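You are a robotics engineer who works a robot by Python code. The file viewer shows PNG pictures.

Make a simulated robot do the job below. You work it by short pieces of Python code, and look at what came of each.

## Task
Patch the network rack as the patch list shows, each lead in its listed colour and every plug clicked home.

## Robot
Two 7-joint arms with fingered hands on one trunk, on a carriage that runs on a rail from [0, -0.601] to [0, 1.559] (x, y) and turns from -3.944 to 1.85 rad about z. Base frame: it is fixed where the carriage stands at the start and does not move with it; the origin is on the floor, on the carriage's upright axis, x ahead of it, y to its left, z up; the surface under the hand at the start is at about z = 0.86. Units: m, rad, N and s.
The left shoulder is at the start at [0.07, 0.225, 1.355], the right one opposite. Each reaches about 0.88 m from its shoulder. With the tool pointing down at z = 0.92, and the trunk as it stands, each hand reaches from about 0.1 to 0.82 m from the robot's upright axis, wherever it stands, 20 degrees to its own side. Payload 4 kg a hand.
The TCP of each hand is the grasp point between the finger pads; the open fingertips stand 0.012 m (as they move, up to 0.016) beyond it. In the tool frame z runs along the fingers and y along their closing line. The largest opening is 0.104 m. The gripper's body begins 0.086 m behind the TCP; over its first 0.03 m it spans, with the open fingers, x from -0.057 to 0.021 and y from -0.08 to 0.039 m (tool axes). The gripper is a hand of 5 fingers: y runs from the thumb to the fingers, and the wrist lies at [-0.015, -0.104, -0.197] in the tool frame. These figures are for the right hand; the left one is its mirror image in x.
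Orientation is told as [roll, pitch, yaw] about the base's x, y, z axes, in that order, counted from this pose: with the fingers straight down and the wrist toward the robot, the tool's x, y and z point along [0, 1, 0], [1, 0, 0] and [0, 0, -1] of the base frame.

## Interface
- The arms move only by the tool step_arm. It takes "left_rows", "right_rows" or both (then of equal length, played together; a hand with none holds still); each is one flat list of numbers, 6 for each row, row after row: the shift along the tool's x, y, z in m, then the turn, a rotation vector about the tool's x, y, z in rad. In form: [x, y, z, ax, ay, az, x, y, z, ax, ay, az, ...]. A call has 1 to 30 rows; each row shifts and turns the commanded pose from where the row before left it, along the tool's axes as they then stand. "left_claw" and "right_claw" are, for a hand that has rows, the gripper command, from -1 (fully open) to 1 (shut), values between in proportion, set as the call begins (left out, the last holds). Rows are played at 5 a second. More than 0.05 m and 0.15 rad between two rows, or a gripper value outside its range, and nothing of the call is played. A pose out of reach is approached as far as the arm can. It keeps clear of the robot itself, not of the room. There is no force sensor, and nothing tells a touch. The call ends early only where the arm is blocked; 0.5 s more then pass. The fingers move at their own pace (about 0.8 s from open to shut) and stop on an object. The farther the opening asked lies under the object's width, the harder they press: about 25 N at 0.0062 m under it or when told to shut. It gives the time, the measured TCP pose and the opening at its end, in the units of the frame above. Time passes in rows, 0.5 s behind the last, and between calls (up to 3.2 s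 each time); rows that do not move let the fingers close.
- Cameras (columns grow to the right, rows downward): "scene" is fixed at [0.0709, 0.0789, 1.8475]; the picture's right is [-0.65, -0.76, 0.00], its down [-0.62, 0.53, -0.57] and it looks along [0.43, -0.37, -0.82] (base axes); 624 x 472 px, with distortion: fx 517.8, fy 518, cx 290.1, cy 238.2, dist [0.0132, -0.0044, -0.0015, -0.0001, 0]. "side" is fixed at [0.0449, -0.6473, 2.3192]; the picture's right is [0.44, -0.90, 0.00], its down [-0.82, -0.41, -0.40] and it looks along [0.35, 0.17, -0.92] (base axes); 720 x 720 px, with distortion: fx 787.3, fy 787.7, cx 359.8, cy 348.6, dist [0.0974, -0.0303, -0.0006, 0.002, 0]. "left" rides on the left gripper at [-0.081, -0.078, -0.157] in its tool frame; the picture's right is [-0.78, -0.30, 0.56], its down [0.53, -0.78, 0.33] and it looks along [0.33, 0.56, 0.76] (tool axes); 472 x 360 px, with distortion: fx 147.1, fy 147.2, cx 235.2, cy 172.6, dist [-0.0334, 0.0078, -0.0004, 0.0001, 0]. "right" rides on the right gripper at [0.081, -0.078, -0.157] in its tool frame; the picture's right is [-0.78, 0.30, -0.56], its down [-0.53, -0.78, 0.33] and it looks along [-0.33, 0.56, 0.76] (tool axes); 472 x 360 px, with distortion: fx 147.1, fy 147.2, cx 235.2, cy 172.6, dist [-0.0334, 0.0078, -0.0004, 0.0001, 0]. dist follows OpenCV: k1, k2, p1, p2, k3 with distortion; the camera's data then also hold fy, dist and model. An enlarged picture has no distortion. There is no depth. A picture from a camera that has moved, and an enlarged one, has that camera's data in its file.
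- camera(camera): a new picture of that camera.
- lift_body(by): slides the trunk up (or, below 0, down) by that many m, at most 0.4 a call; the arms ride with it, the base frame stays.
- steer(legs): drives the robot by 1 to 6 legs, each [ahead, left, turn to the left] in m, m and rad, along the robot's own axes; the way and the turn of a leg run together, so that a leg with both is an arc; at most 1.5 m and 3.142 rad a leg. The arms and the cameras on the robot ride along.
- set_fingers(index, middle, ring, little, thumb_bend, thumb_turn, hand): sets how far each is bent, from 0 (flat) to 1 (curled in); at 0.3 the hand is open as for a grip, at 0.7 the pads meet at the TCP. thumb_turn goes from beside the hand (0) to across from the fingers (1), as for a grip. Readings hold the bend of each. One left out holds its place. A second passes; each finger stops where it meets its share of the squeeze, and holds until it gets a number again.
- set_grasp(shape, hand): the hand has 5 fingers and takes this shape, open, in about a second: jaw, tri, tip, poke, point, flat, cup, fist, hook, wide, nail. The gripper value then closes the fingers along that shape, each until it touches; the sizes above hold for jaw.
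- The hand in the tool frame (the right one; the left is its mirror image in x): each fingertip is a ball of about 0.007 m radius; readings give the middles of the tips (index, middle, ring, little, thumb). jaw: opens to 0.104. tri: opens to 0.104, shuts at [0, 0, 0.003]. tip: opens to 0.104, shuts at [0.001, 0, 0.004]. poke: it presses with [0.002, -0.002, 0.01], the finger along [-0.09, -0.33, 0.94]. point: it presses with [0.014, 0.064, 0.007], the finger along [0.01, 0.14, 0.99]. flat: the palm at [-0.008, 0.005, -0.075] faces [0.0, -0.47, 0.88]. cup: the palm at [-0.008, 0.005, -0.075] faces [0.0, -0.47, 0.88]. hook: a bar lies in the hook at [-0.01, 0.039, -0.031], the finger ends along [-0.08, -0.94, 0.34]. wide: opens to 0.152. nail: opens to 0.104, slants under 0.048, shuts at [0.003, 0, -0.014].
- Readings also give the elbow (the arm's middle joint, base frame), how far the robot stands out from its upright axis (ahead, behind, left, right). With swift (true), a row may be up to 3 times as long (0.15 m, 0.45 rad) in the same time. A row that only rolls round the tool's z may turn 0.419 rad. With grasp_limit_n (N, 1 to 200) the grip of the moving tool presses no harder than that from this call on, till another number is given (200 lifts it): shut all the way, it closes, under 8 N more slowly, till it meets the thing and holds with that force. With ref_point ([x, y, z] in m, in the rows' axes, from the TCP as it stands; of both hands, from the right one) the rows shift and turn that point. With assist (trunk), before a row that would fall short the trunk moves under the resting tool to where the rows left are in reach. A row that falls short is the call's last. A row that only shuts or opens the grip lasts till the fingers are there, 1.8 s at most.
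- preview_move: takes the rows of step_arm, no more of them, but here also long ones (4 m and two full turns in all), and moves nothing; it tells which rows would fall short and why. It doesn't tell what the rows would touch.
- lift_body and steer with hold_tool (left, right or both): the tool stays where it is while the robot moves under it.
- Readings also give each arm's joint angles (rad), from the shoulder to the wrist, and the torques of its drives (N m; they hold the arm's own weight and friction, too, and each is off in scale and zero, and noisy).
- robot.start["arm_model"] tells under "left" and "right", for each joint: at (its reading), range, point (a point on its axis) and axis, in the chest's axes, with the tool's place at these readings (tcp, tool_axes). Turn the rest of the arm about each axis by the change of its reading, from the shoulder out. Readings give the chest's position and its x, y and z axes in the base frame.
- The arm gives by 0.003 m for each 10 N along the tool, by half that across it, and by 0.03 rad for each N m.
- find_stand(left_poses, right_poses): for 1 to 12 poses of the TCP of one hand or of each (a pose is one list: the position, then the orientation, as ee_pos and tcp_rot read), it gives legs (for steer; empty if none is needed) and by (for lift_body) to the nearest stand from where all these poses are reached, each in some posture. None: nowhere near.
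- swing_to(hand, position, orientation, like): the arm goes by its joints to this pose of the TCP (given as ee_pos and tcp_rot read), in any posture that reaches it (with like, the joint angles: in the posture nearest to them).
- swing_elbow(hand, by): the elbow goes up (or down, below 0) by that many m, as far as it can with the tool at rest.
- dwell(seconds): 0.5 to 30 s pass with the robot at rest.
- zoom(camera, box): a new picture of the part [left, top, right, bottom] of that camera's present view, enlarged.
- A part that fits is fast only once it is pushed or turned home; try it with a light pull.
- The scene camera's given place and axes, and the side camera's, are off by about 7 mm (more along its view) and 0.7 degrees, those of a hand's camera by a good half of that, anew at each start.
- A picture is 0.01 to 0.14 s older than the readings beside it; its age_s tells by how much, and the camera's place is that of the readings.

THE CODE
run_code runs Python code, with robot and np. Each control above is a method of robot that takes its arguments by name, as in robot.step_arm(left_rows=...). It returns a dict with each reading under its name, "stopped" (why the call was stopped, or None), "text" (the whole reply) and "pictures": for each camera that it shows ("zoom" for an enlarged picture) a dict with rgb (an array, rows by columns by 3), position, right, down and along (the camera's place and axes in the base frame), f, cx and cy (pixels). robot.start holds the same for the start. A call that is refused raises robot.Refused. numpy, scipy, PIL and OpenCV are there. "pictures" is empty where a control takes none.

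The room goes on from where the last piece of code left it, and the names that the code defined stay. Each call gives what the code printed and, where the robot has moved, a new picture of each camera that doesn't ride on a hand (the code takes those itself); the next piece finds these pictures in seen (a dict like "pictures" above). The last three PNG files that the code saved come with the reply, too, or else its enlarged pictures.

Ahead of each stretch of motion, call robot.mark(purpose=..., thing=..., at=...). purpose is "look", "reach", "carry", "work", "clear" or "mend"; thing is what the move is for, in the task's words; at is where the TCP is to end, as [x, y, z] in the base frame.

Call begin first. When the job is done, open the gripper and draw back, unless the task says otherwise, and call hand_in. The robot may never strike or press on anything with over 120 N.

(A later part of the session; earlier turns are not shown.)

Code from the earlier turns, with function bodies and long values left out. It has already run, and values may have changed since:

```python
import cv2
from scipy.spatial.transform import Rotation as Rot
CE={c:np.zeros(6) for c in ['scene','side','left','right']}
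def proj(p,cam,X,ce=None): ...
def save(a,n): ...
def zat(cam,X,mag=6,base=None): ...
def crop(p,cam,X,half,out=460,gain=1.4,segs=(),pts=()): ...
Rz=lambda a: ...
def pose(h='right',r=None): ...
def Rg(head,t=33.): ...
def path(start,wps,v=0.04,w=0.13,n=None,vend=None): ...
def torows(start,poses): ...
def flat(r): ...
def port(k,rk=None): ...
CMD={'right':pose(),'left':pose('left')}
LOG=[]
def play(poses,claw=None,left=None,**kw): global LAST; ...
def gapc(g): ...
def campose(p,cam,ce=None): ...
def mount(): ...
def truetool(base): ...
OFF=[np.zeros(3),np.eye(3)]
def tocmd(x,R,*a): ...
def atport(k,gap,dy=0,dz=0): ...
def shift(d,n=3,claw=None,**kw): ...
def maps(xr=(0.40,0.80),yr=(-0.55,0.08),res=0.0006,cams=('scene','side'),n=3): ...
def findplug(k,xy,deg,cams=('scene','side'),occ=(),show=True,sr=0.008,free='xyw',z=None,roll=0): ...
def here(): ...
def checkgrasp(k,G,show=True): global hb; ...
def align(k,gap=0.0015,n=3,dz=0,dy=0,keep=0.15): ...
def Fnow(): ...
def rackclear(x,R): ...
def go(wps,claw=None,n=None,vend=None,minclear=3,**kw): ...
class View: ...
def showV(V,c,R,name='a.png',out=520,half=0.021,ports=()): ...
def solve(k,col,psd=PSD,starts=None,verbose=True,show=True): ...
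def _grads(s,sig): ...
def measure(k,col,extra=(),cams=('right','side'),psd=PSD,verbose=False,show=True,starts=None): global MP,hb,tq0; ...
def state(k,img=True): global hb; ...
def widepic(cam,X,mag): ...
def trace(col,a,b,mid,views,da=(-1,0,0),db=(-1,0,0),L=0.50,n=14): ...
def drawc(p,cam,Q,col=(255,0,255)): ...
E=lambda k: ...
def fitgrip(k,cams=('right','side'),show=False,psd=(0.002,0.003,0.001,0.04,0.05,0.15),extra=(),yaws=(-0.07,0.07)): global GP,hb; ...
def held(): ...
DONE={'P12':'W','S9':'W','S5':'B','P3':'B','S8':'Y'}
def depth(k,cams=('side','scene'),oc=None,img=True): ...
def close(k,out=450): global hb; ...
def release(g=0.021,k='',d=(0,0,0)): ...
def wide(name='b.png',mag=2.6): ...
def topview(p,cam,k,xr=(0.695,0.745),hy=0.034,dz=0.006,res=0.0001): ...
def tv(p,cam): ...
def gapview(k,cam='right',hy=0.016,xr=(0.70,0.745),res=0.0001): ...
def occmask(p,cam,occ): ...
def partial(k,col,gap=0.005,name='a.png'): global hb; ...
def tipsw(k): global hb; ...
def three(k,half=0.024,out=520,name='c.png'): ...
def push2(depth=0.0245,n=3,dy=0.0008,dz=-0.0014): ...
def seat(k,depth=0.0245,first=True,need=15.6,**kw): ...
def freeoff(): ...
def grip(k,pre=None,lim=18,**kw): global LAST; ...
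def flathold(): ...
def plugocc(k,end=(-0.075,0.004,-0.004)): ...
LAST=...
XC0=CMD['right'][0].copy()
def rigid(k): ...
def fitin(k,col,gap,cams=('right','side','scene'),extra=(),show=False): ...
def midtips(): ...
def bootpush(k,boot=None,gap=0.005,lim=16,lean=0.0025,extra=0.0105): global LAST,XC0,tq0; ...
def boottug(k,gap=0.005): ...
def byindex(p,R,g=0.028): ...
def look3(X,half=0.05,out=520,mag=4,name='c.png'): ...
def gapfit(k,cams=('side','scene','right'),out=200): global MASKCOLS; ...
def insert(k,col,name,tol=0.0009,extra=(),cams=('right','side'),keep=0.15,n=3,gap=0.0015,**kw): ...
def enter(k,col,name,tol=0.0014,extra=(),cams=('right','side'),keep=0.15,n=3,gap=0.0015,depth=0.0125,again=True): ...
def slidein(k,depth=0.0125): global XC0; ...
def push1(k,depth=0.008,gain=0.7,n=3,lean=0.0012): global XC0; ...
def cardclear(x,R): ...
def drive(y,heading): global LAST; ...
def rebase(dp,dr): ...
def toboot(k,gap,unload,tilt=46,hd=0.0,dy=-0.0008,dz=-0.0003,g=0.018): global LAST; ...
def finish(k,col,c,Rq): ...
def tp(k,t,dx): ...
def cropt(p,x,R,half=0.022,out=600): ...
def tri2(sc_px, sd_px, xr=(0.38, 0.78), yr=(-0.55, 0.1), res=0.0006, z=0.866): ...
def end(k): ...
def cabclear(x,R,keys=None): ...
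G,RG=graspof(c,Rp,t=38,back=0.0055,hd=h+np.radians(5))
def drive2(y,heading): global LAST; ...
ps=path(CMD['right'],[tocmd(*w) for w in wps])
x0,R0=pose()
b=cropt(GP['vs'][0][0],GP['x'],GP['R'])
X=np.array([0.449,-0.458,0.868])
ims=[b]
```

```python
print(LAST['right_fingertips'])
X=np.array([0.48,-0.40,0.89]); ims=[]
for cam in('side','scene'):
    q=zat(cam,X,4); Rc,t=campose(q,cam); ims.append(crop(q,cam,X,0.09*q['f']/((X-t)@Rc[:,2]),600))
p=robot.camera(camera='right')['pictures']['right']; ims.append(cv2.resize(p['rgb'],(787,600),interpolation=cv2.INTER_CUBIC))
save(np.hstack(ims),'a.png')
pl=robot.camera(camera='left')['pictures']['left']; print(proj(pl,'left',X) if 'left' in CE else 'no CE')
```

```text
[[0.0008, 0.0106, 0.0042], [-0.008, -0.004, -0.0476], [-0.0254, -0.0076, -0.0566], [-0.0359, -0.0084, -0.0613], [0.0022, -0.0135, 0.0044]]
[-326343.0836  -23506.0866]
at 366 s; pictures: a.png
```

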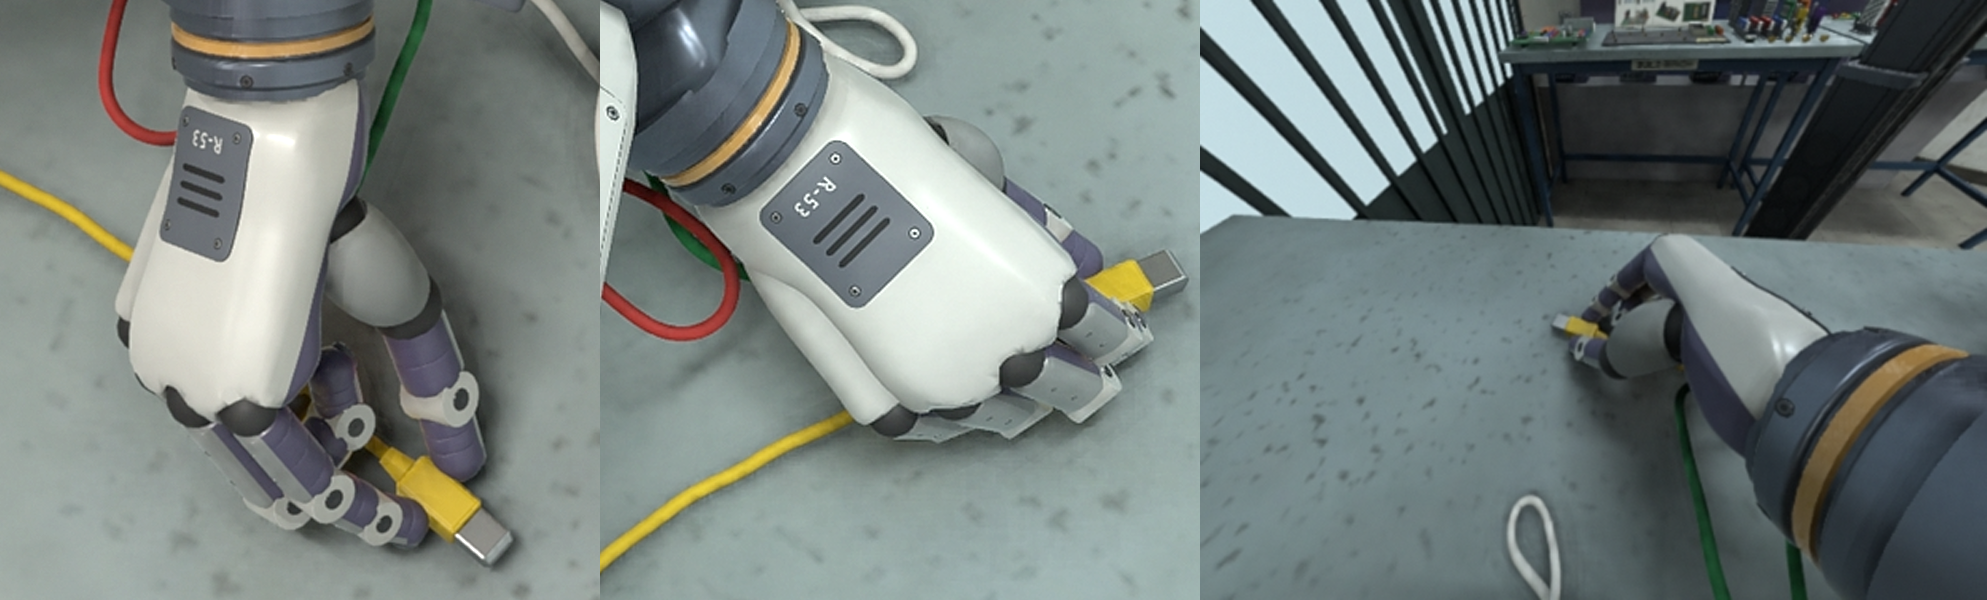

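```python
GP['c']=GP['x']+GP['R']@np.array([0.002,-0.0012,0.0085]); flathold()
OFF[0]=np.array([0.0003,0.0003,0.0005]); OFF[1]=np.eye(3)
x,R=here(); tg=atport('P7',0.009); print(tg[0],np.degrees(Rot.from_matrix(tg[1]@Rg(0,38).T).as_rotvec()))
robot.mark(purpose='carry',thing='yellow lead plug to panel port 7',at=tg[0].tolist())
wps=[(x+[-0.001,0.002,0.04],R,0.02),(np.array([0.465,-0.42,0.995]),Rg(-1.3,38),0.035),(np.array([0.545,-0.315,1.055]),Rg(-0.45,38),0.035),(np.array([0.635,-0.266,1.055]),tg[1],0.03)]
ps=path(CMD['right'],[tocmd(*w) for w in wps]); print(len(ps),min(rackclear(*p) for p in ps))
pv=robot.preview_move(right_rows=flat(torows(CMD['right'],ps)))['text']; print(pv[:100]); assert pv.startswith('every')
play(ps[:5]); print(LAST['right_bend'])
hb=robot.camera(camera='right')['pictures']['right']; wide(mag=2)
```

```text
[ 0.6979 -0.2631  1.0193] [0.0153 1.2277 5.1502]
18 (92.1, 0)
every row is in reach
right fingertips at the last pose, as now bent (base frame): [[0.638, -0.278, 
t 367.4 n 5 pos [ 0.4592 -0.4322  0.9721] err mm/mrad [   1.9    1.4   -0.4 -173.3  949.7 2817.7] gap 0.0075 tips [0.0008, 0.0106, 0.0042] [0.0011, -0.012, 0.0035] elb [0.3372, -0.0616, 1.0529]
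[0.65, 1.0, 1.0, 1.0, 0.67, 1.0]
at 368 s; pictures: scene, side, b.png
```

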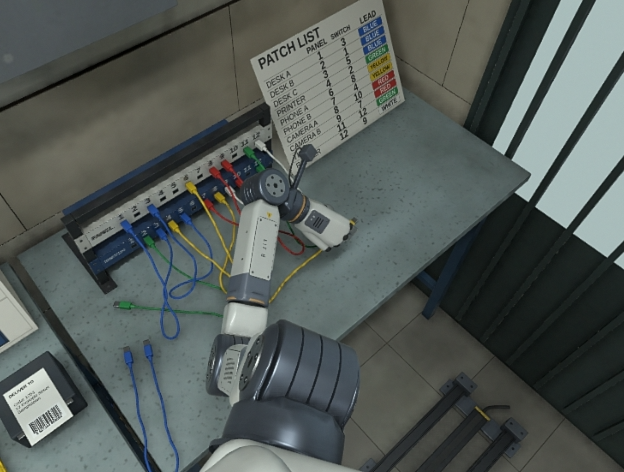

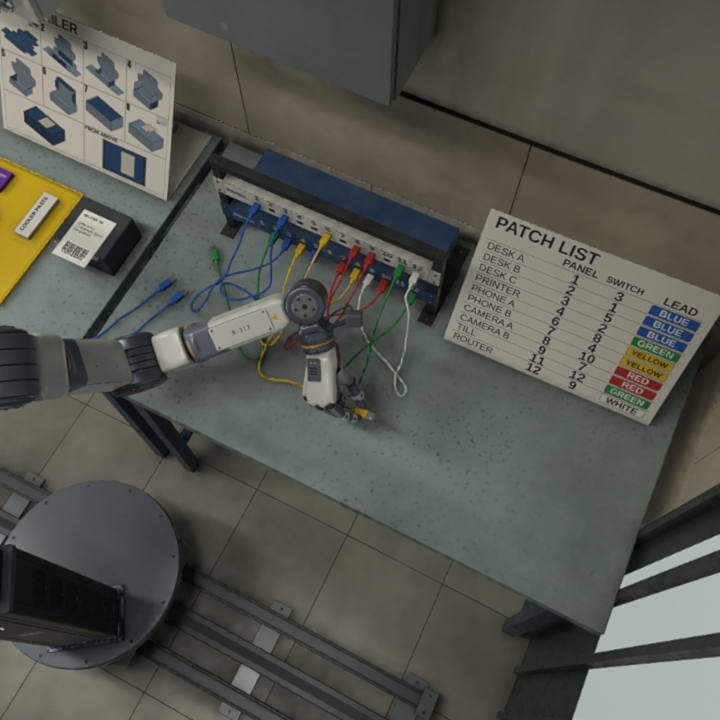

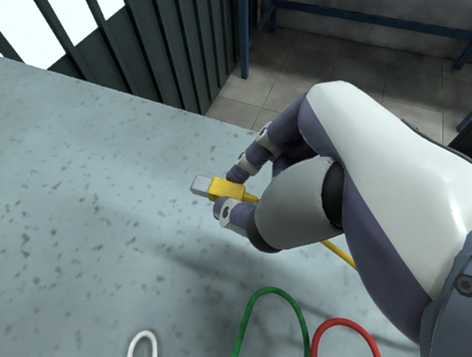

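```python
print(LAST['right_tcp_rot'],LAST['right_joint angles'])
mp,mR=mount(); Rc,t=campose(hb,'right'); x,R=truetool(hb); print(x,CMD['right'][0],Rot.from_matrix(R@CMD['right'][1].T).as_rotvec())
```

```text
[0.665, -0.002, -3.048] [0.358, 0.232, 1.36, 1.552, -1.215, -1.698, 2.239]
[ 0.4578 -0.4341  0.9717] [ 0.4573 -0.4336  0.9725] [-0.0016  0.0025  0.0028]
at 368 s; pictures: none, as the robot has not moved
```

```python
x,R=pose(); print(R,CMD['right'][1],Rot.from_matrix(R@CMD['right'][1].T).as_rotvec(),np.linalg.det(R),np.linalg.det(CMD['right'][1])); print(LOG[-1])
```

```text
[[ 0.0437  0.9932  0.1077]
 [ 0.9989 -0.045   0.0094]
 [ 0.0142  0.1072 -0.9941]] [[ 0.0715 -0.9959  0.0557]
 [-0.7839 -0.0907 -0.6143]
 [ 0.6168  0.0002 -0.7871]] [-0.1733  0.9497  2.8177] 1.0000000000000004 1.0000000000000018
[ 0.0019  0.0014 -0.0004 -0.1733  0.9497  2.8177]
at 368 s; pictures: none, as the robot has not moved
```

```python
R0=np.array([[0,1,0],[1,0,0],[0,0,-1.]]).T
x,R=pose(); print(Rot.from_matrix(R@CMD['right'][1].T).as_rotvec())
ps=path(CMD['right'],[tocmd(*w) for w in wps[2:]]); print(len(ps))
play(ps)
MASKCOLS='RB'
e=measure('P7','Y',cams=('right','side'),psd=(0.002,0.002,0.002,0.06,0.12,0.12),show=False); showV(MP['V'],MP['c'],MP['Rp'],out=420); wide()
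print('in tool',MP['R'].T@(MP['c']-MP['x']),MP['sc'])
```

```text
[-0.0005  0.0017  0.0028]
14
t 370.8 n 14 pos [ 0.6347 -0.2659  1.0527] err mm/mrad [ 0.   0.4 -1.8 -0.2 -0.2 -2.1] gap 0.0088 tips [0.0008, 0.0106, 0.0042] [0.0018, -0.0129, 0.0025] elb [0.2603, -0.052, 1.0213]
locate n 71 / 71 pe [ 1.3 -0.5 -0.3 -1.8  0.7  0.6] med px 0.11
true-cmd mm [ 0.5 -0.3 -1.2] mrad [-0.2  0.2 -1.4]
  score 2.788 nose [-71.34  -3.14  35.03] rpy [ 2.7 -0.8  0.8] slip [ 0.3 -0.2  0.7] [ 2.7 -0.8  0.9]
  score 2.788 nose [-71.34  -3.14  35.04] rpy [ 2.6 -0.9  0.9] slip [ 0.3 -0.2  0.7] [ 2.6 -0.9  1. ]
  score 2.787 nose [-71.34  -3.14  35.03] rpy [ 2.7 -0.8  0.8] slip [ 0.3 -0.2  0.7] [ 2.7 -0.8  0.9]
  score 2.787 nose [-71.34  -3.14  35.04] rpy [ 2.7 -0.8  0.8] slip [ 0.3 -0.2  0.7] [ 2.7 -0.8  0.9]
in tool [ 0.0027 -0.001   0.0081] 2.7875664377052156
at 371 s; pictures: scene, side, a.png, b.png
```

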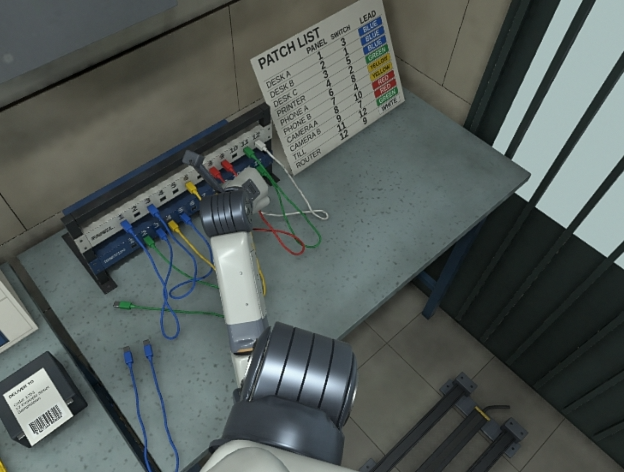

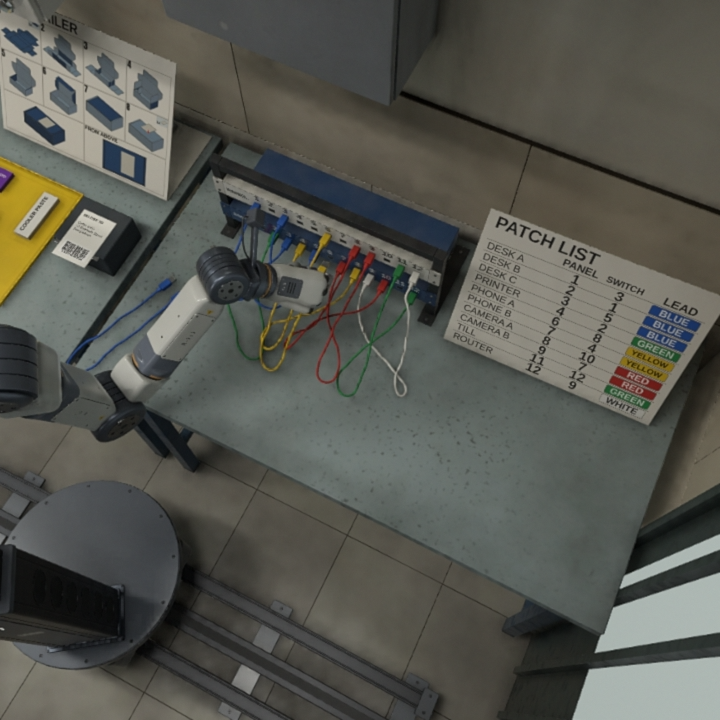

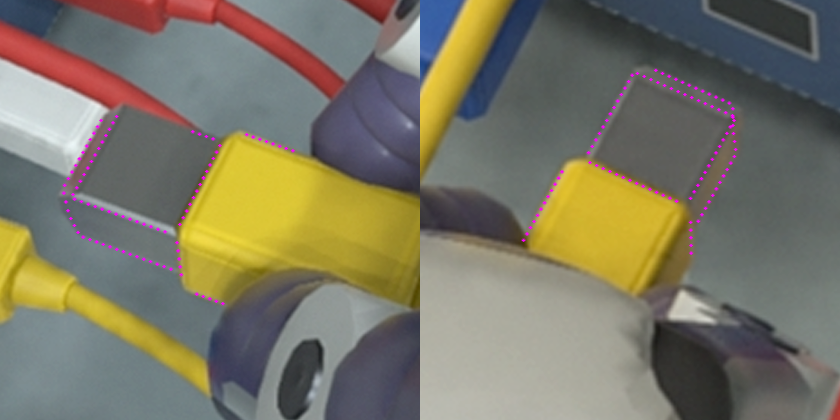

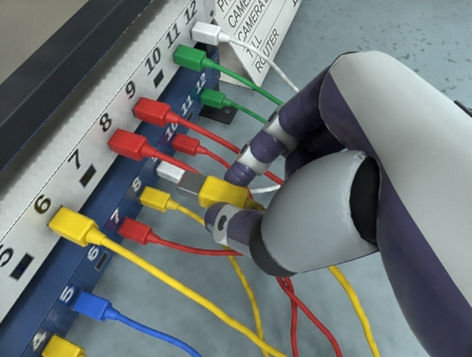

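```python
tg=align('P7',gap=0.007,keep=0.0); 
Rt=Rz(-0.02)@tg[1]; pt=tg[0]+[0,0.0006,0]
print(pt,np.degrees(Rot.from_matrix(Rt@Rg(0,38).T).as_rotvec()))
OFF[0]=np.array([0.0,-0.0003,0.0005])
go([(pt+[-0.018,0,0.008],Rt,0.018),(pt,Rt,0.008)],minclear=0)
EX=plugocc('P6')+plugocc('P8')
e=measure('P7','Y',extra=EX,show=False); showV(MP['V'],MP['c'],MP['Rp'],ports=['P7'],out=420); wide()
```

```text
[ 0.6996 -0.262   1.0188] [-2.5839  2.2051  3.0315]
t 372.9 n 7 pos [ 0.6993 -0.2625  1.0173] err mm/mrad [-0.3 -0.8 -1.  -1.  -2.3  4.7] gap 0.0082 tips [0.0008, 0.0106, 0.0042] [0.0018, -0.0129, 0.0025] elb [0.286, -0.0832, 1.0301]
locate n 42 / 42 pe [-0.3 -0.3  0.1 -1.7  0.1 -1.4] med px 0.22
true-cmd mm [ 0.3 -0.7 -0.4] mrad [ 2.1 -2.4  4.9]
  score 2.862 nose [-6.97  0.11 -0.51] rpy [-3.3 -0.4 -0.8] slip [-0.3  0.4  0.2] [-3.4 -0.2 -0. ]
  score 2.853 nose [-6.96  0.1  -0.51] rpy [-3.3 -0.4 -0.8] slip [-0.3  0.4  0.1] [-3.4 -0.2 -0.1]
  score 2.738 nose [-6.3   0.38  0.31] rpy [-3.3 -4.5  0.5] slip [ 0.4  0.  -1. ] [-3.4 -4.4  1.2]
  score 2.738 nose [-6.3   0.38  0.32] rpy [-3.4 -4.5  0.5] slip [ 0.4  0.  -1. ] [-3.4 -4.4  1.2]
at 373 s; pictures: scene, side, a.png, b.png
```

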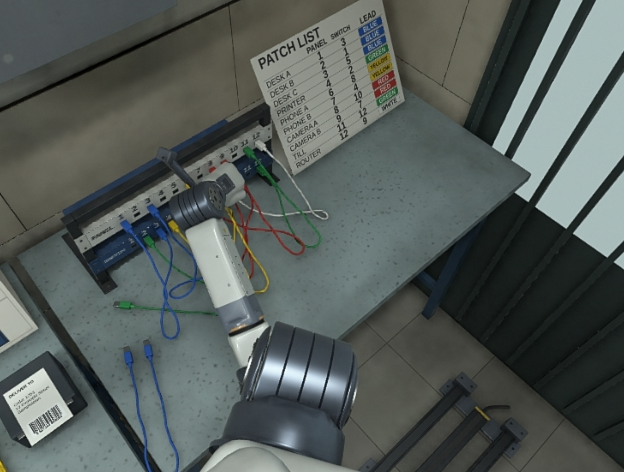

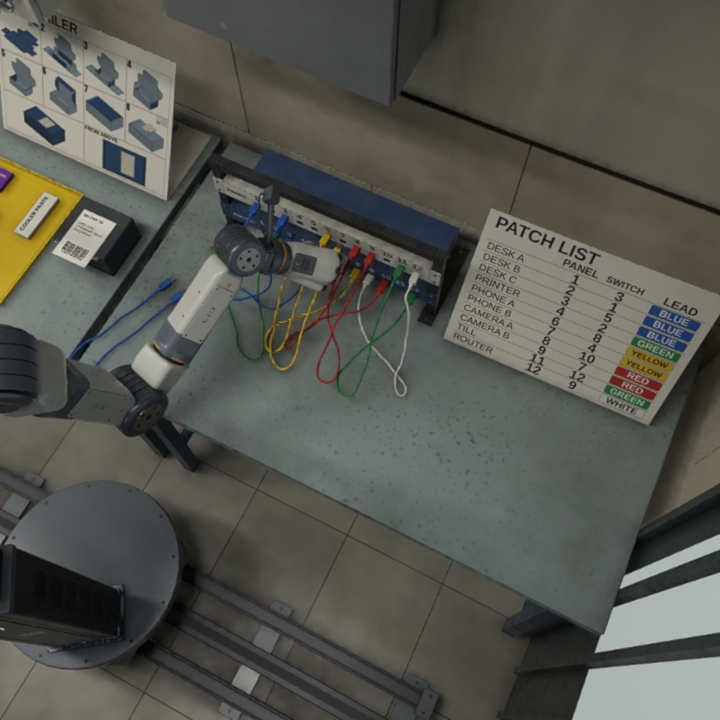

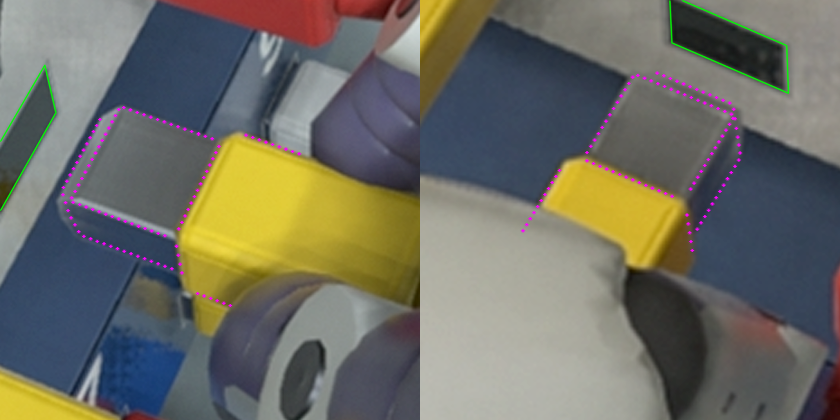

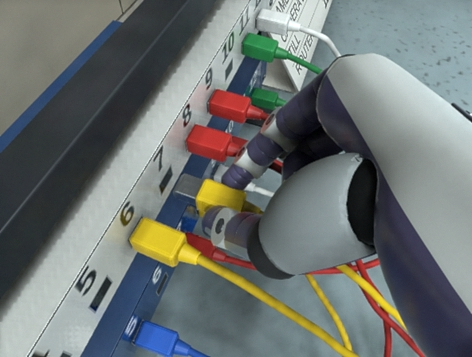

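```python
enter('P7','Y','yellow',extra=EX,keep=0.25)
```

```text
t 373.9 n 3 pos [ 0.7052 -0.2623  1.0197] err mm/mrad [ 0.1  0.1  0.8 -1.3 -3.2  1.9] gap 0.0082 tips [0.0008, 0.0106, 0.0042] [0.0018, -0.0129, 0.0025] elb [0.2924, -0.0849, 1.0347]
locate n 39 / 39 pe [-0.1 -0.1 -0.4  1.6  0.6 -1.8] med px 0.22
true-cmd mm [ 0.9 -0.8 -0.5] mrad [-3.9 -2.6  1.8]
  score 2.782 nose [-0.87  0.14 -0.38] rpy [1.5 0.3 0.6] slip [ 0.1 -0.1 -0.1] [2.6 0.4 1. ]
  score 2.774 nose [-0.87  0.13 -0.37] rpy [1.5 0.3 0.6] slip [ 0.1 -0.1 -0.1] [2.6 0.4 1. ]
t 375.2 n 4 pos [ 0.7155 -0.2642  1.0191] err mm/mrad [-3.  -2.7  0.8  2.6 -1.9 -4.1] gap 0.0095 tips [0.0024, 0.0114, 0.0038] [0.001, -0.0127, 0.0033] elb [0.3049, -0.0824, 1.0371]
entered [ 9.7 -0.8  0.2]
index-port [-17.2 -13.3   3.7] thumb-port [-20.2  10.7   3.3] mid [-18.7  -1.3   3.5] F [ 7.7  2.6 -0. ]
at 375 s; pictures: scene, side, a.png, c.png
```

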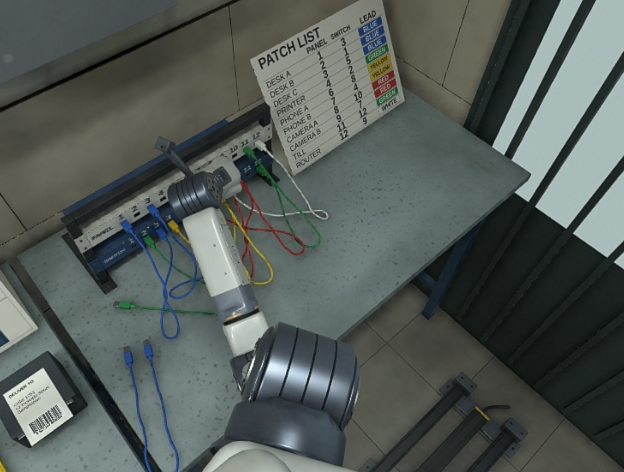

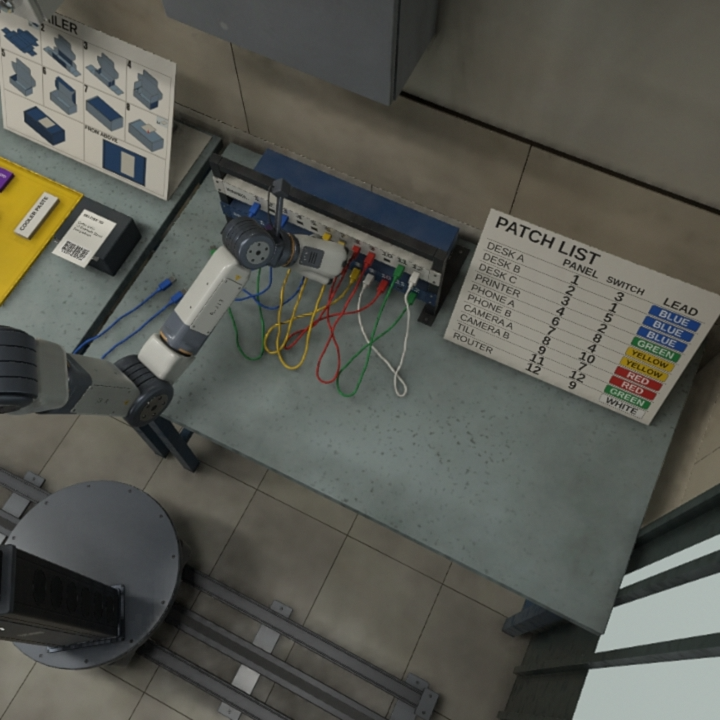

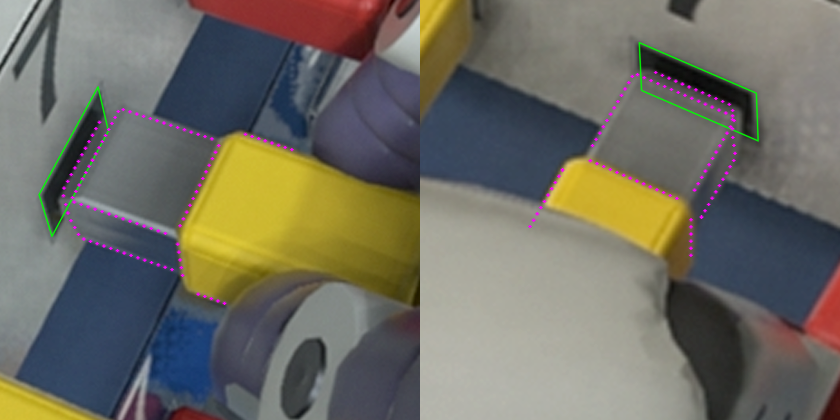

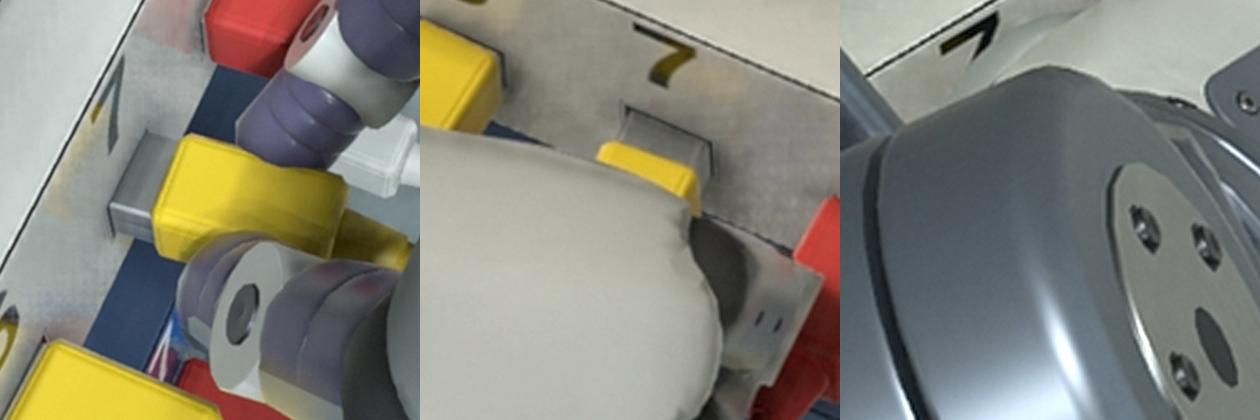

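```python
dp=np.array([-0.0005,0.0012,0.0010]); rebase(dp,(0.003,0.001,0.006)); XC0=XC0-dp
robot.mark(purpose='work',thing='press yellow plug home in panel port 7',at=(port('P7')+[-0.037,0,0.002]).tolist())
toboot('P7',0.005,unload=XC0+[0.0085,0,-0.0003],tilt=48,dy=-0.0005,dz=-0.001)
sc,c,Rq=fitin('P7','Y',0.005,cams=('right','side'),extra=EX,show=True)
```

```text
t 376.5 n 3 pos [ 0.7144 -0.2614  1.019 ] err mm/mrad [-0.6  2.3  1.2  1.8 -4.2  6.9] gap 0.0176 tips [0.0011, 0.0138, 0.0022] [0.0004, -0.0152, 0.0031] elb [0.2997, -0.0883, 1.0362]
t 377.9 n 4 pos [ 0.6986 -0.2638  1.015 ] err mm/mrad [-0.6  0.1 -0.   4.  -2.2  8.8] gap 0.0196 tips [-0.0004, 0.0166, 0.0045] [0.0003, -0.0179, 0.0026] elb [0.2468, -0.1039, 1.0254]
index-port [-36.4 -19.2  -1.6] thumb-port [-37.5  15.3   0.3] mid [-36.9  -1.9  -0.7] F [-0.9  0.   0.1]
score 3.72 gap 5.3 rpy [-0.7 -0.7  2. ] boot-port [-36.8  -1.   -0.5]
at 378 s; pictures: scene, side, a.png
```

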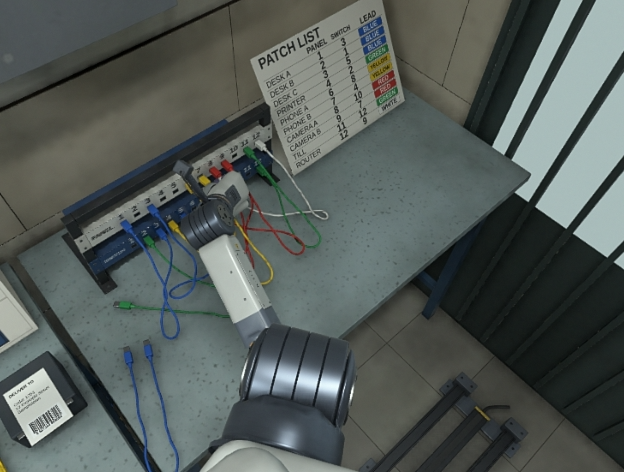

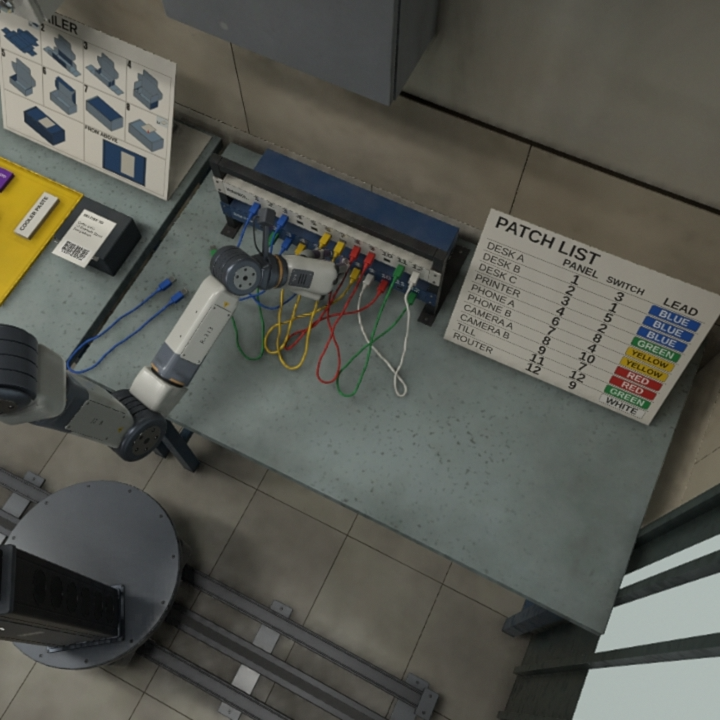

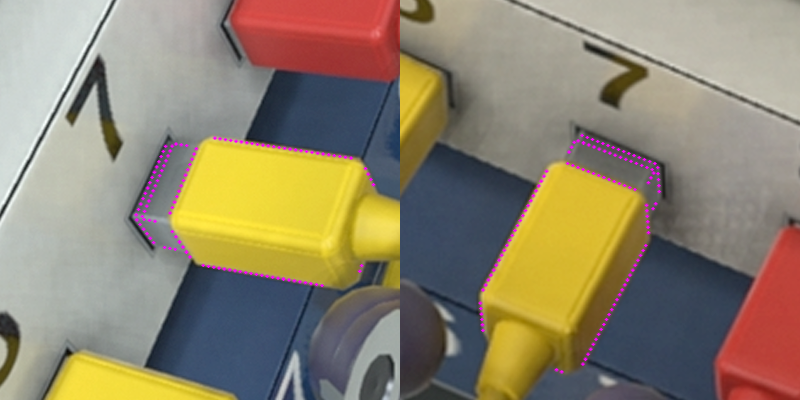

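```python
finish('P7','Y',c,Rq)
```

```text
adjust [0.  0.  0.2]
t 379.0 n 1 pos [ 0.6976 -0.265   1.0167] err mm/mrad [-1.6 -1.1  1.7  4.  -2.2  6.8] gap 0.0 tips [0.0015, 0.0038, 0.0046] [-0.0003, -0.0123, 0.0037] elb [0.2468, -0.1039, 1.0254]
index-port [-35.8  -7.4   0.1] thumb-port [-37.8   8.7  -0.5] mid [-36.8   0.7  -0.2] F [0. 0. 0.]
t 380.4 n 4 pos [ 0.7039 -0.2659  1.0178] err mm/mrad [-11.1  -3.7   4.4   3.    2.7  -2.2] gap 0.0 tips [0.0008, 0.0067, 0.0054] [-0.0029, -0.0084, 0.0029] elb [0.2546, -0.1013, 1.0257]
index-port [-30.4 -10.8  -0. ] thumb-port [-34.7   4.3  -1.1] mid [-32.5  -3.2  -0.5] F [22.4  3.  -1.2]
Traceback (most recent call last):
  File "code209", line 1, in <module>
    finish('P7','Y',c,Rq)
    ~~~~~~^^^^^^^^^^^^^^^
  File "code166", line 6, in finish
    assert m[0]>-0.0320,'not home?'
           ^^^^^^^^^^^^
AssertionError: not home?
at 380 s; pictures: scene, side, c.png
```

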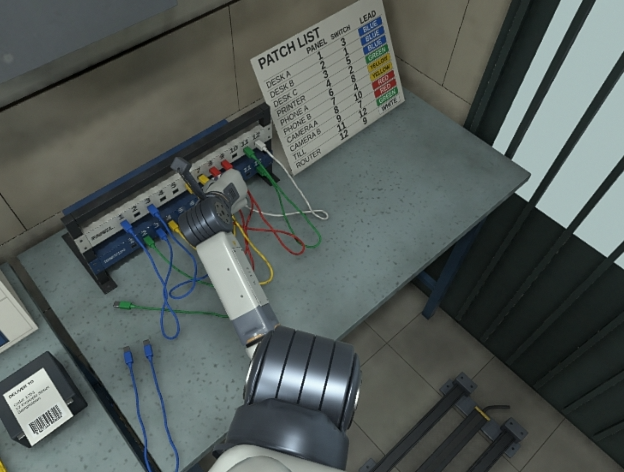

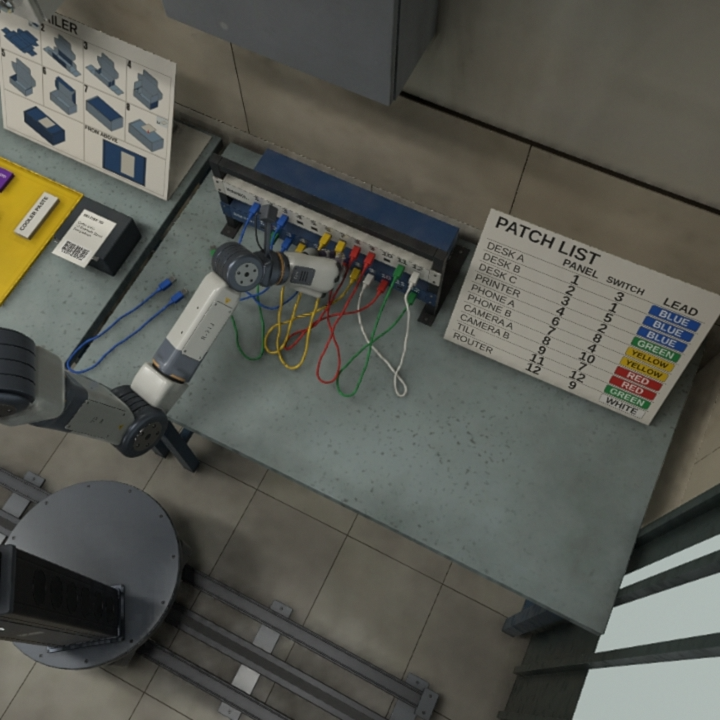

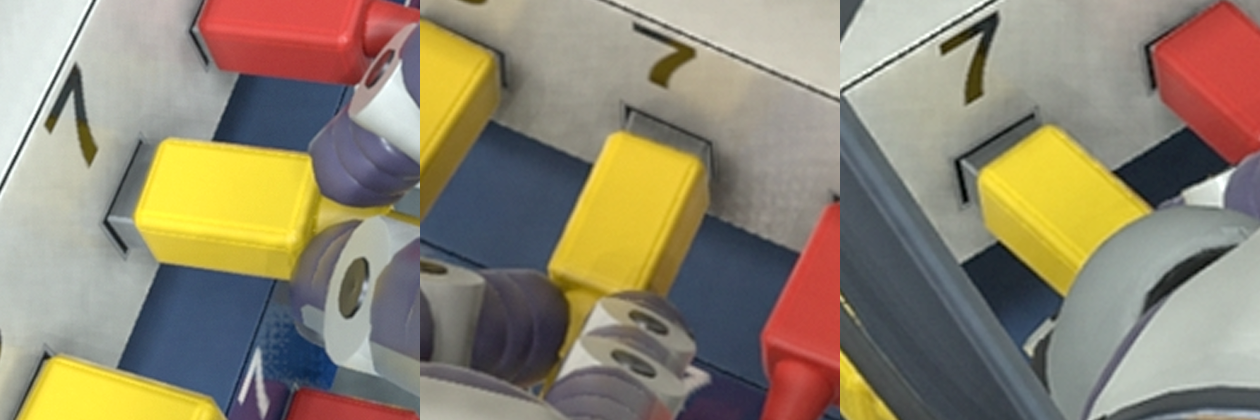

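```python
robot.mark(purpose='work',thing='press yellow plug home in panel port 7',at=(here()[0]+[0.003,0.003,0]).tolist())
shift([0.0008,0.0045,-0.001],2); tipsw('P7'); three('P7',half=0.028,out=420)
```

```text
t 381.2 n 2 pos [ 0.7036 -0.2618  1.0167] err mm/mrad [-12.2  -4.1   4.3   1.   -0.2  -8.2] gap 0.0 tips [0.0005, 0.008, 0.0056] [-0.0026, -0.0074, 0.0021] elb [0.2539, -0.0969, 1.0281]
index-port [-29.5  -9.5  -0.6] thumb-port [-34.    5.9  -0.5] mid [-31.7  -1.8  -0.6] F [21.1  8.2 -4.1]
at 381 s; pictures: scene, side, c.png
```

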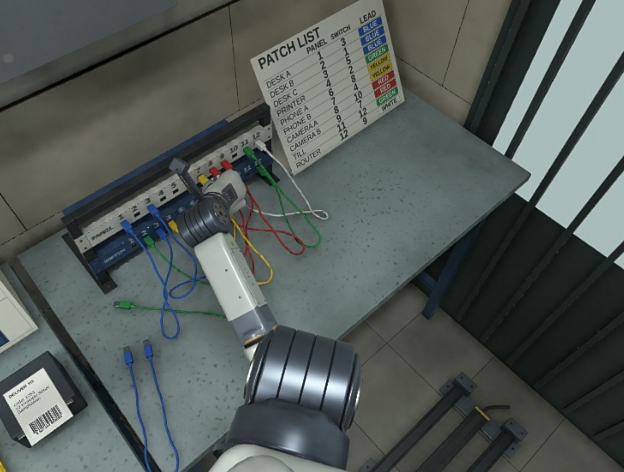

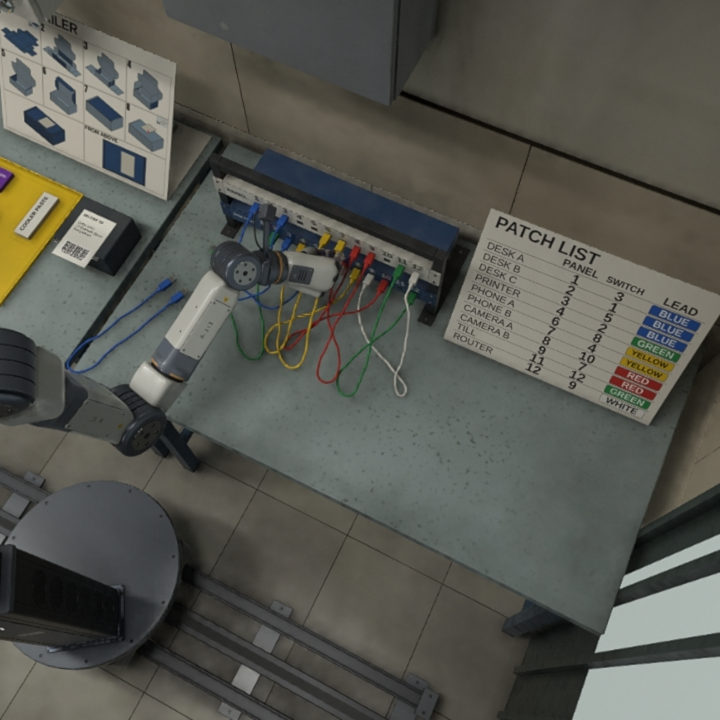

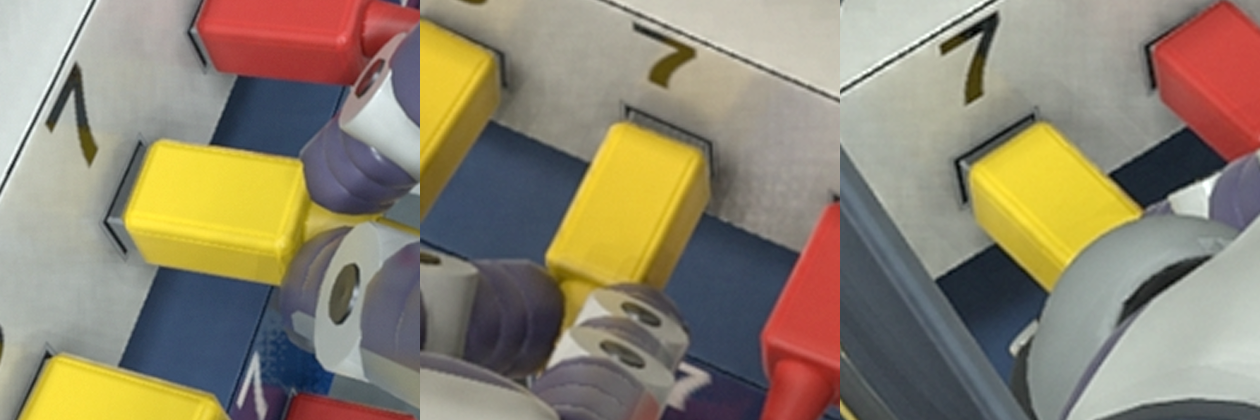

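```python
shift([0.0045,0.0012,-0.0003],2); tipsw('P7'); three('P7',half=0.028,out=420)
```

```text
t 382.0 n 2 pos [ 0.7066 -0.2593  1.0162] err mm/mrad [-13.7  -2.8   4.1   2.   -0.3  -9.2] gap 0.0 tips [0.0005, 0.008, 0.0056] [-0.0026, -0.0074, 0.0021] elb [0.2576, -0.0944, 1.0228]
index-port [-27.8  -8.2  -1.3] thumb-port [-32.3   7.2  -1.2] mid [-30.1  -0.5  -1.2] F [29.8  5.6 -4.8]
at 382 s; pictures: scene, side, c.png
```

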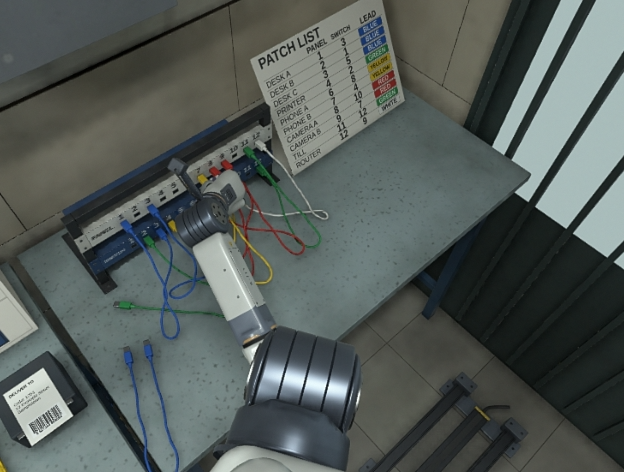

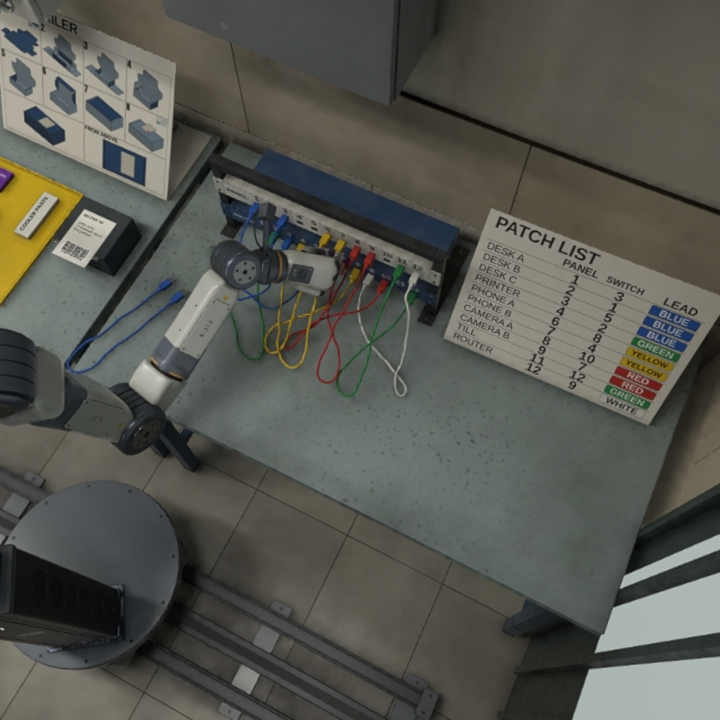

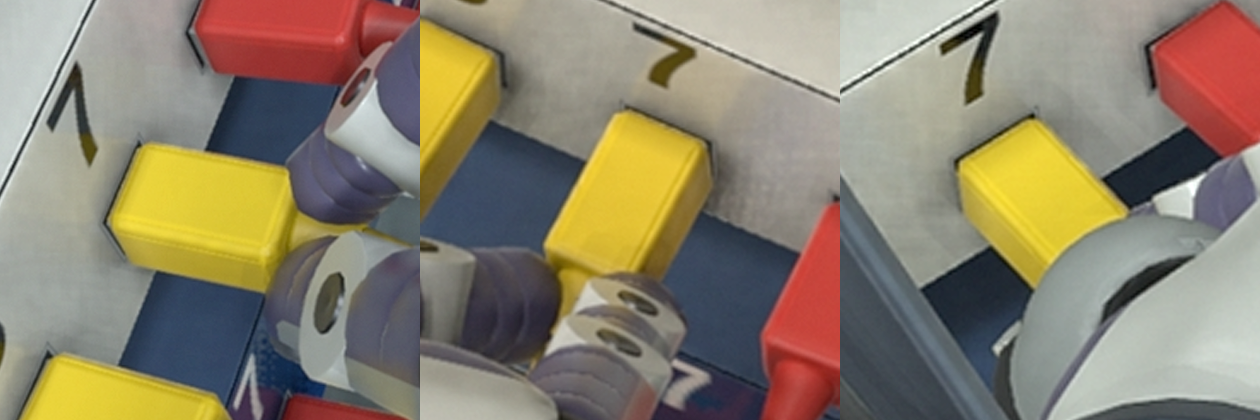

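```python
x,R=CMD['right']; shift(XC0+[0.0022,0.001,-0.0005]-x,2); tipsw('P7'); DONE['P7']='Y'
a=three('P7',half=0.028,out=420,name='s.png')
MASKCOLS=''
findplug('G1',(0.665,-0.005),35)
maps((0.42,0.78),(-0.35,0.15),0.0006)
```

```text
t 382.8 n 2 pos [ 0.7035 -0.2614  1.016 ] err mm/mrad [ 2.1  2.3  1.3  5.  -2.2  9.8] gap 0.0 tips [0.0022, 0.0075, 0.0052] [-0.0014, -0.0088, 0.0034] elb [0.2488, -0.1072, 1.0256]
index-port [-29.7  -8.6   0.6] thumb-port [-33.6   7.7  -0.9] mid [-31.6  -0.5  -0.1] F [-5.7 -0.6 -1.1]
G1 score 0.69 [0.6634 0.0074 0.8658] rpy [ 0.   0.  41.9] [72, 42] 0.112
at 383 s; pictures: scene, side, p.png, m_scene.png, m_side.png
```

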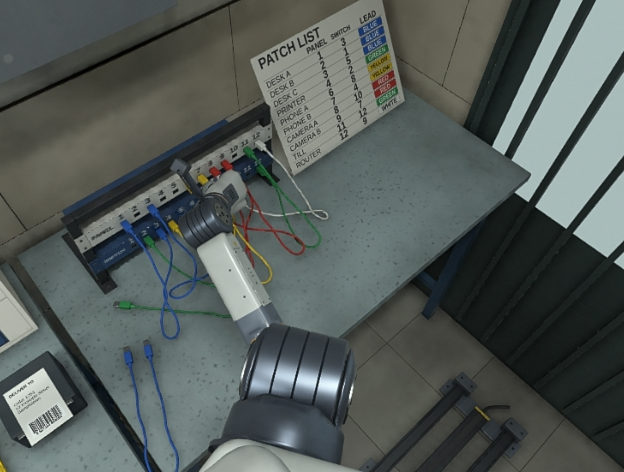

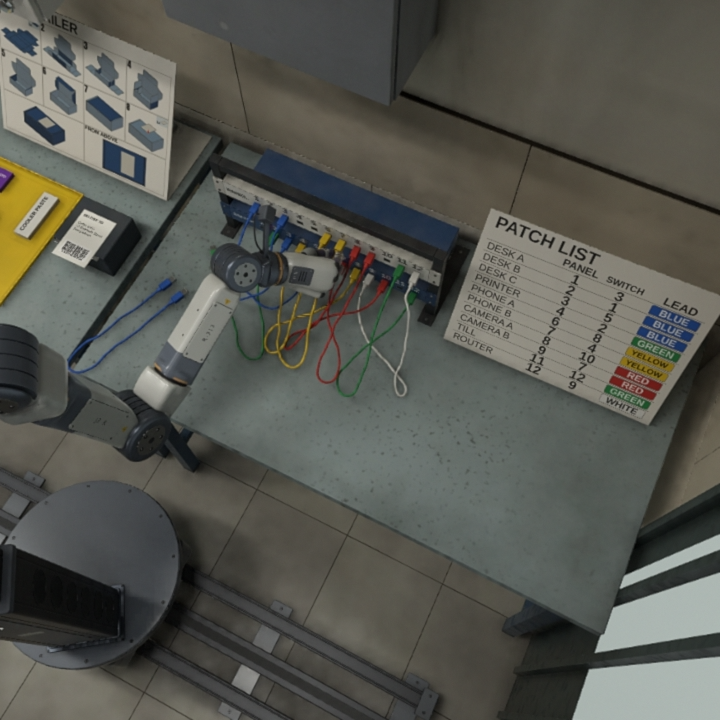

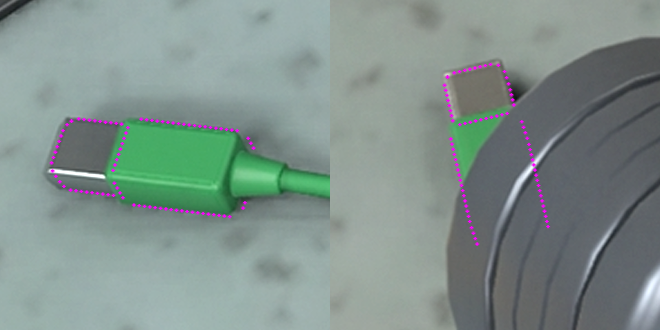

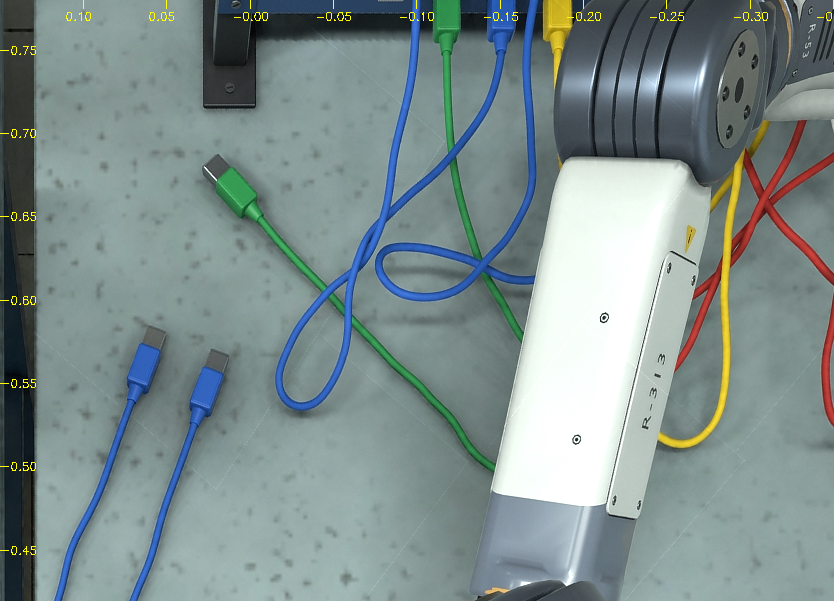

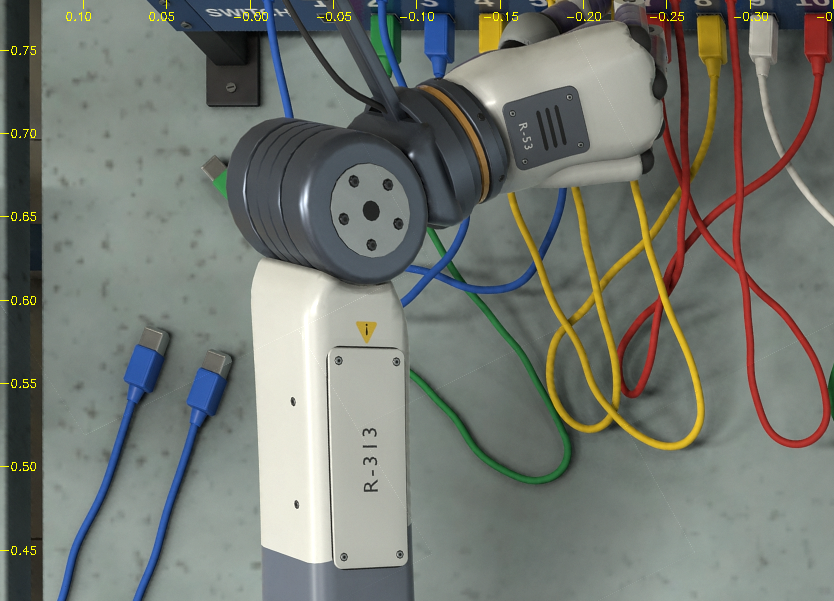

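```python
ims=[findplug('G1',(0.665,0.009),42,cams=('scene',),show=False),findplug('B1',(0.562,0.062),-20,show=False),findplug('B2',(0.548,0.026),-20,show=False)]
save(np.hstack(ims),'p.png')
pl=robot.camera(camera='left')['pictures']['left']; save(cv2.resize(pl['rgb'],None,fx=2,fy=2,interpolation=cv2.INTER_CUBIC),'l.png'); print(pl['position'],pl['along'],pl['right'])
save(gapfit('P7',('side','scene')),'s.png')
```

```text
G1 score 0.92 [0.6644 0.0083 0.8658] rpy [ 0.  0. 42.] [87] 0.094
B1 score 0.85 [0.5589 0.064  0.8658] rpy [  0.    0.  -20.3] [80, 89] 0.073
B2 score 0.86 [0.5451 0.0264 0.8658] rpy [  0.    0.  -20.3] [79, 89] 0.083
[0.3847 0.3835 1.3576] [ 0.2687  0.5893 -0.762 ] [ 0.1939 -0.808  -0.5564]
P7 score 4.17 gap 0.10 rpy [-1.4 -1.  -0. ] front yz [ 0.4 -0.4]
at 383 s; pictures: p.png, l.png, s.png
```

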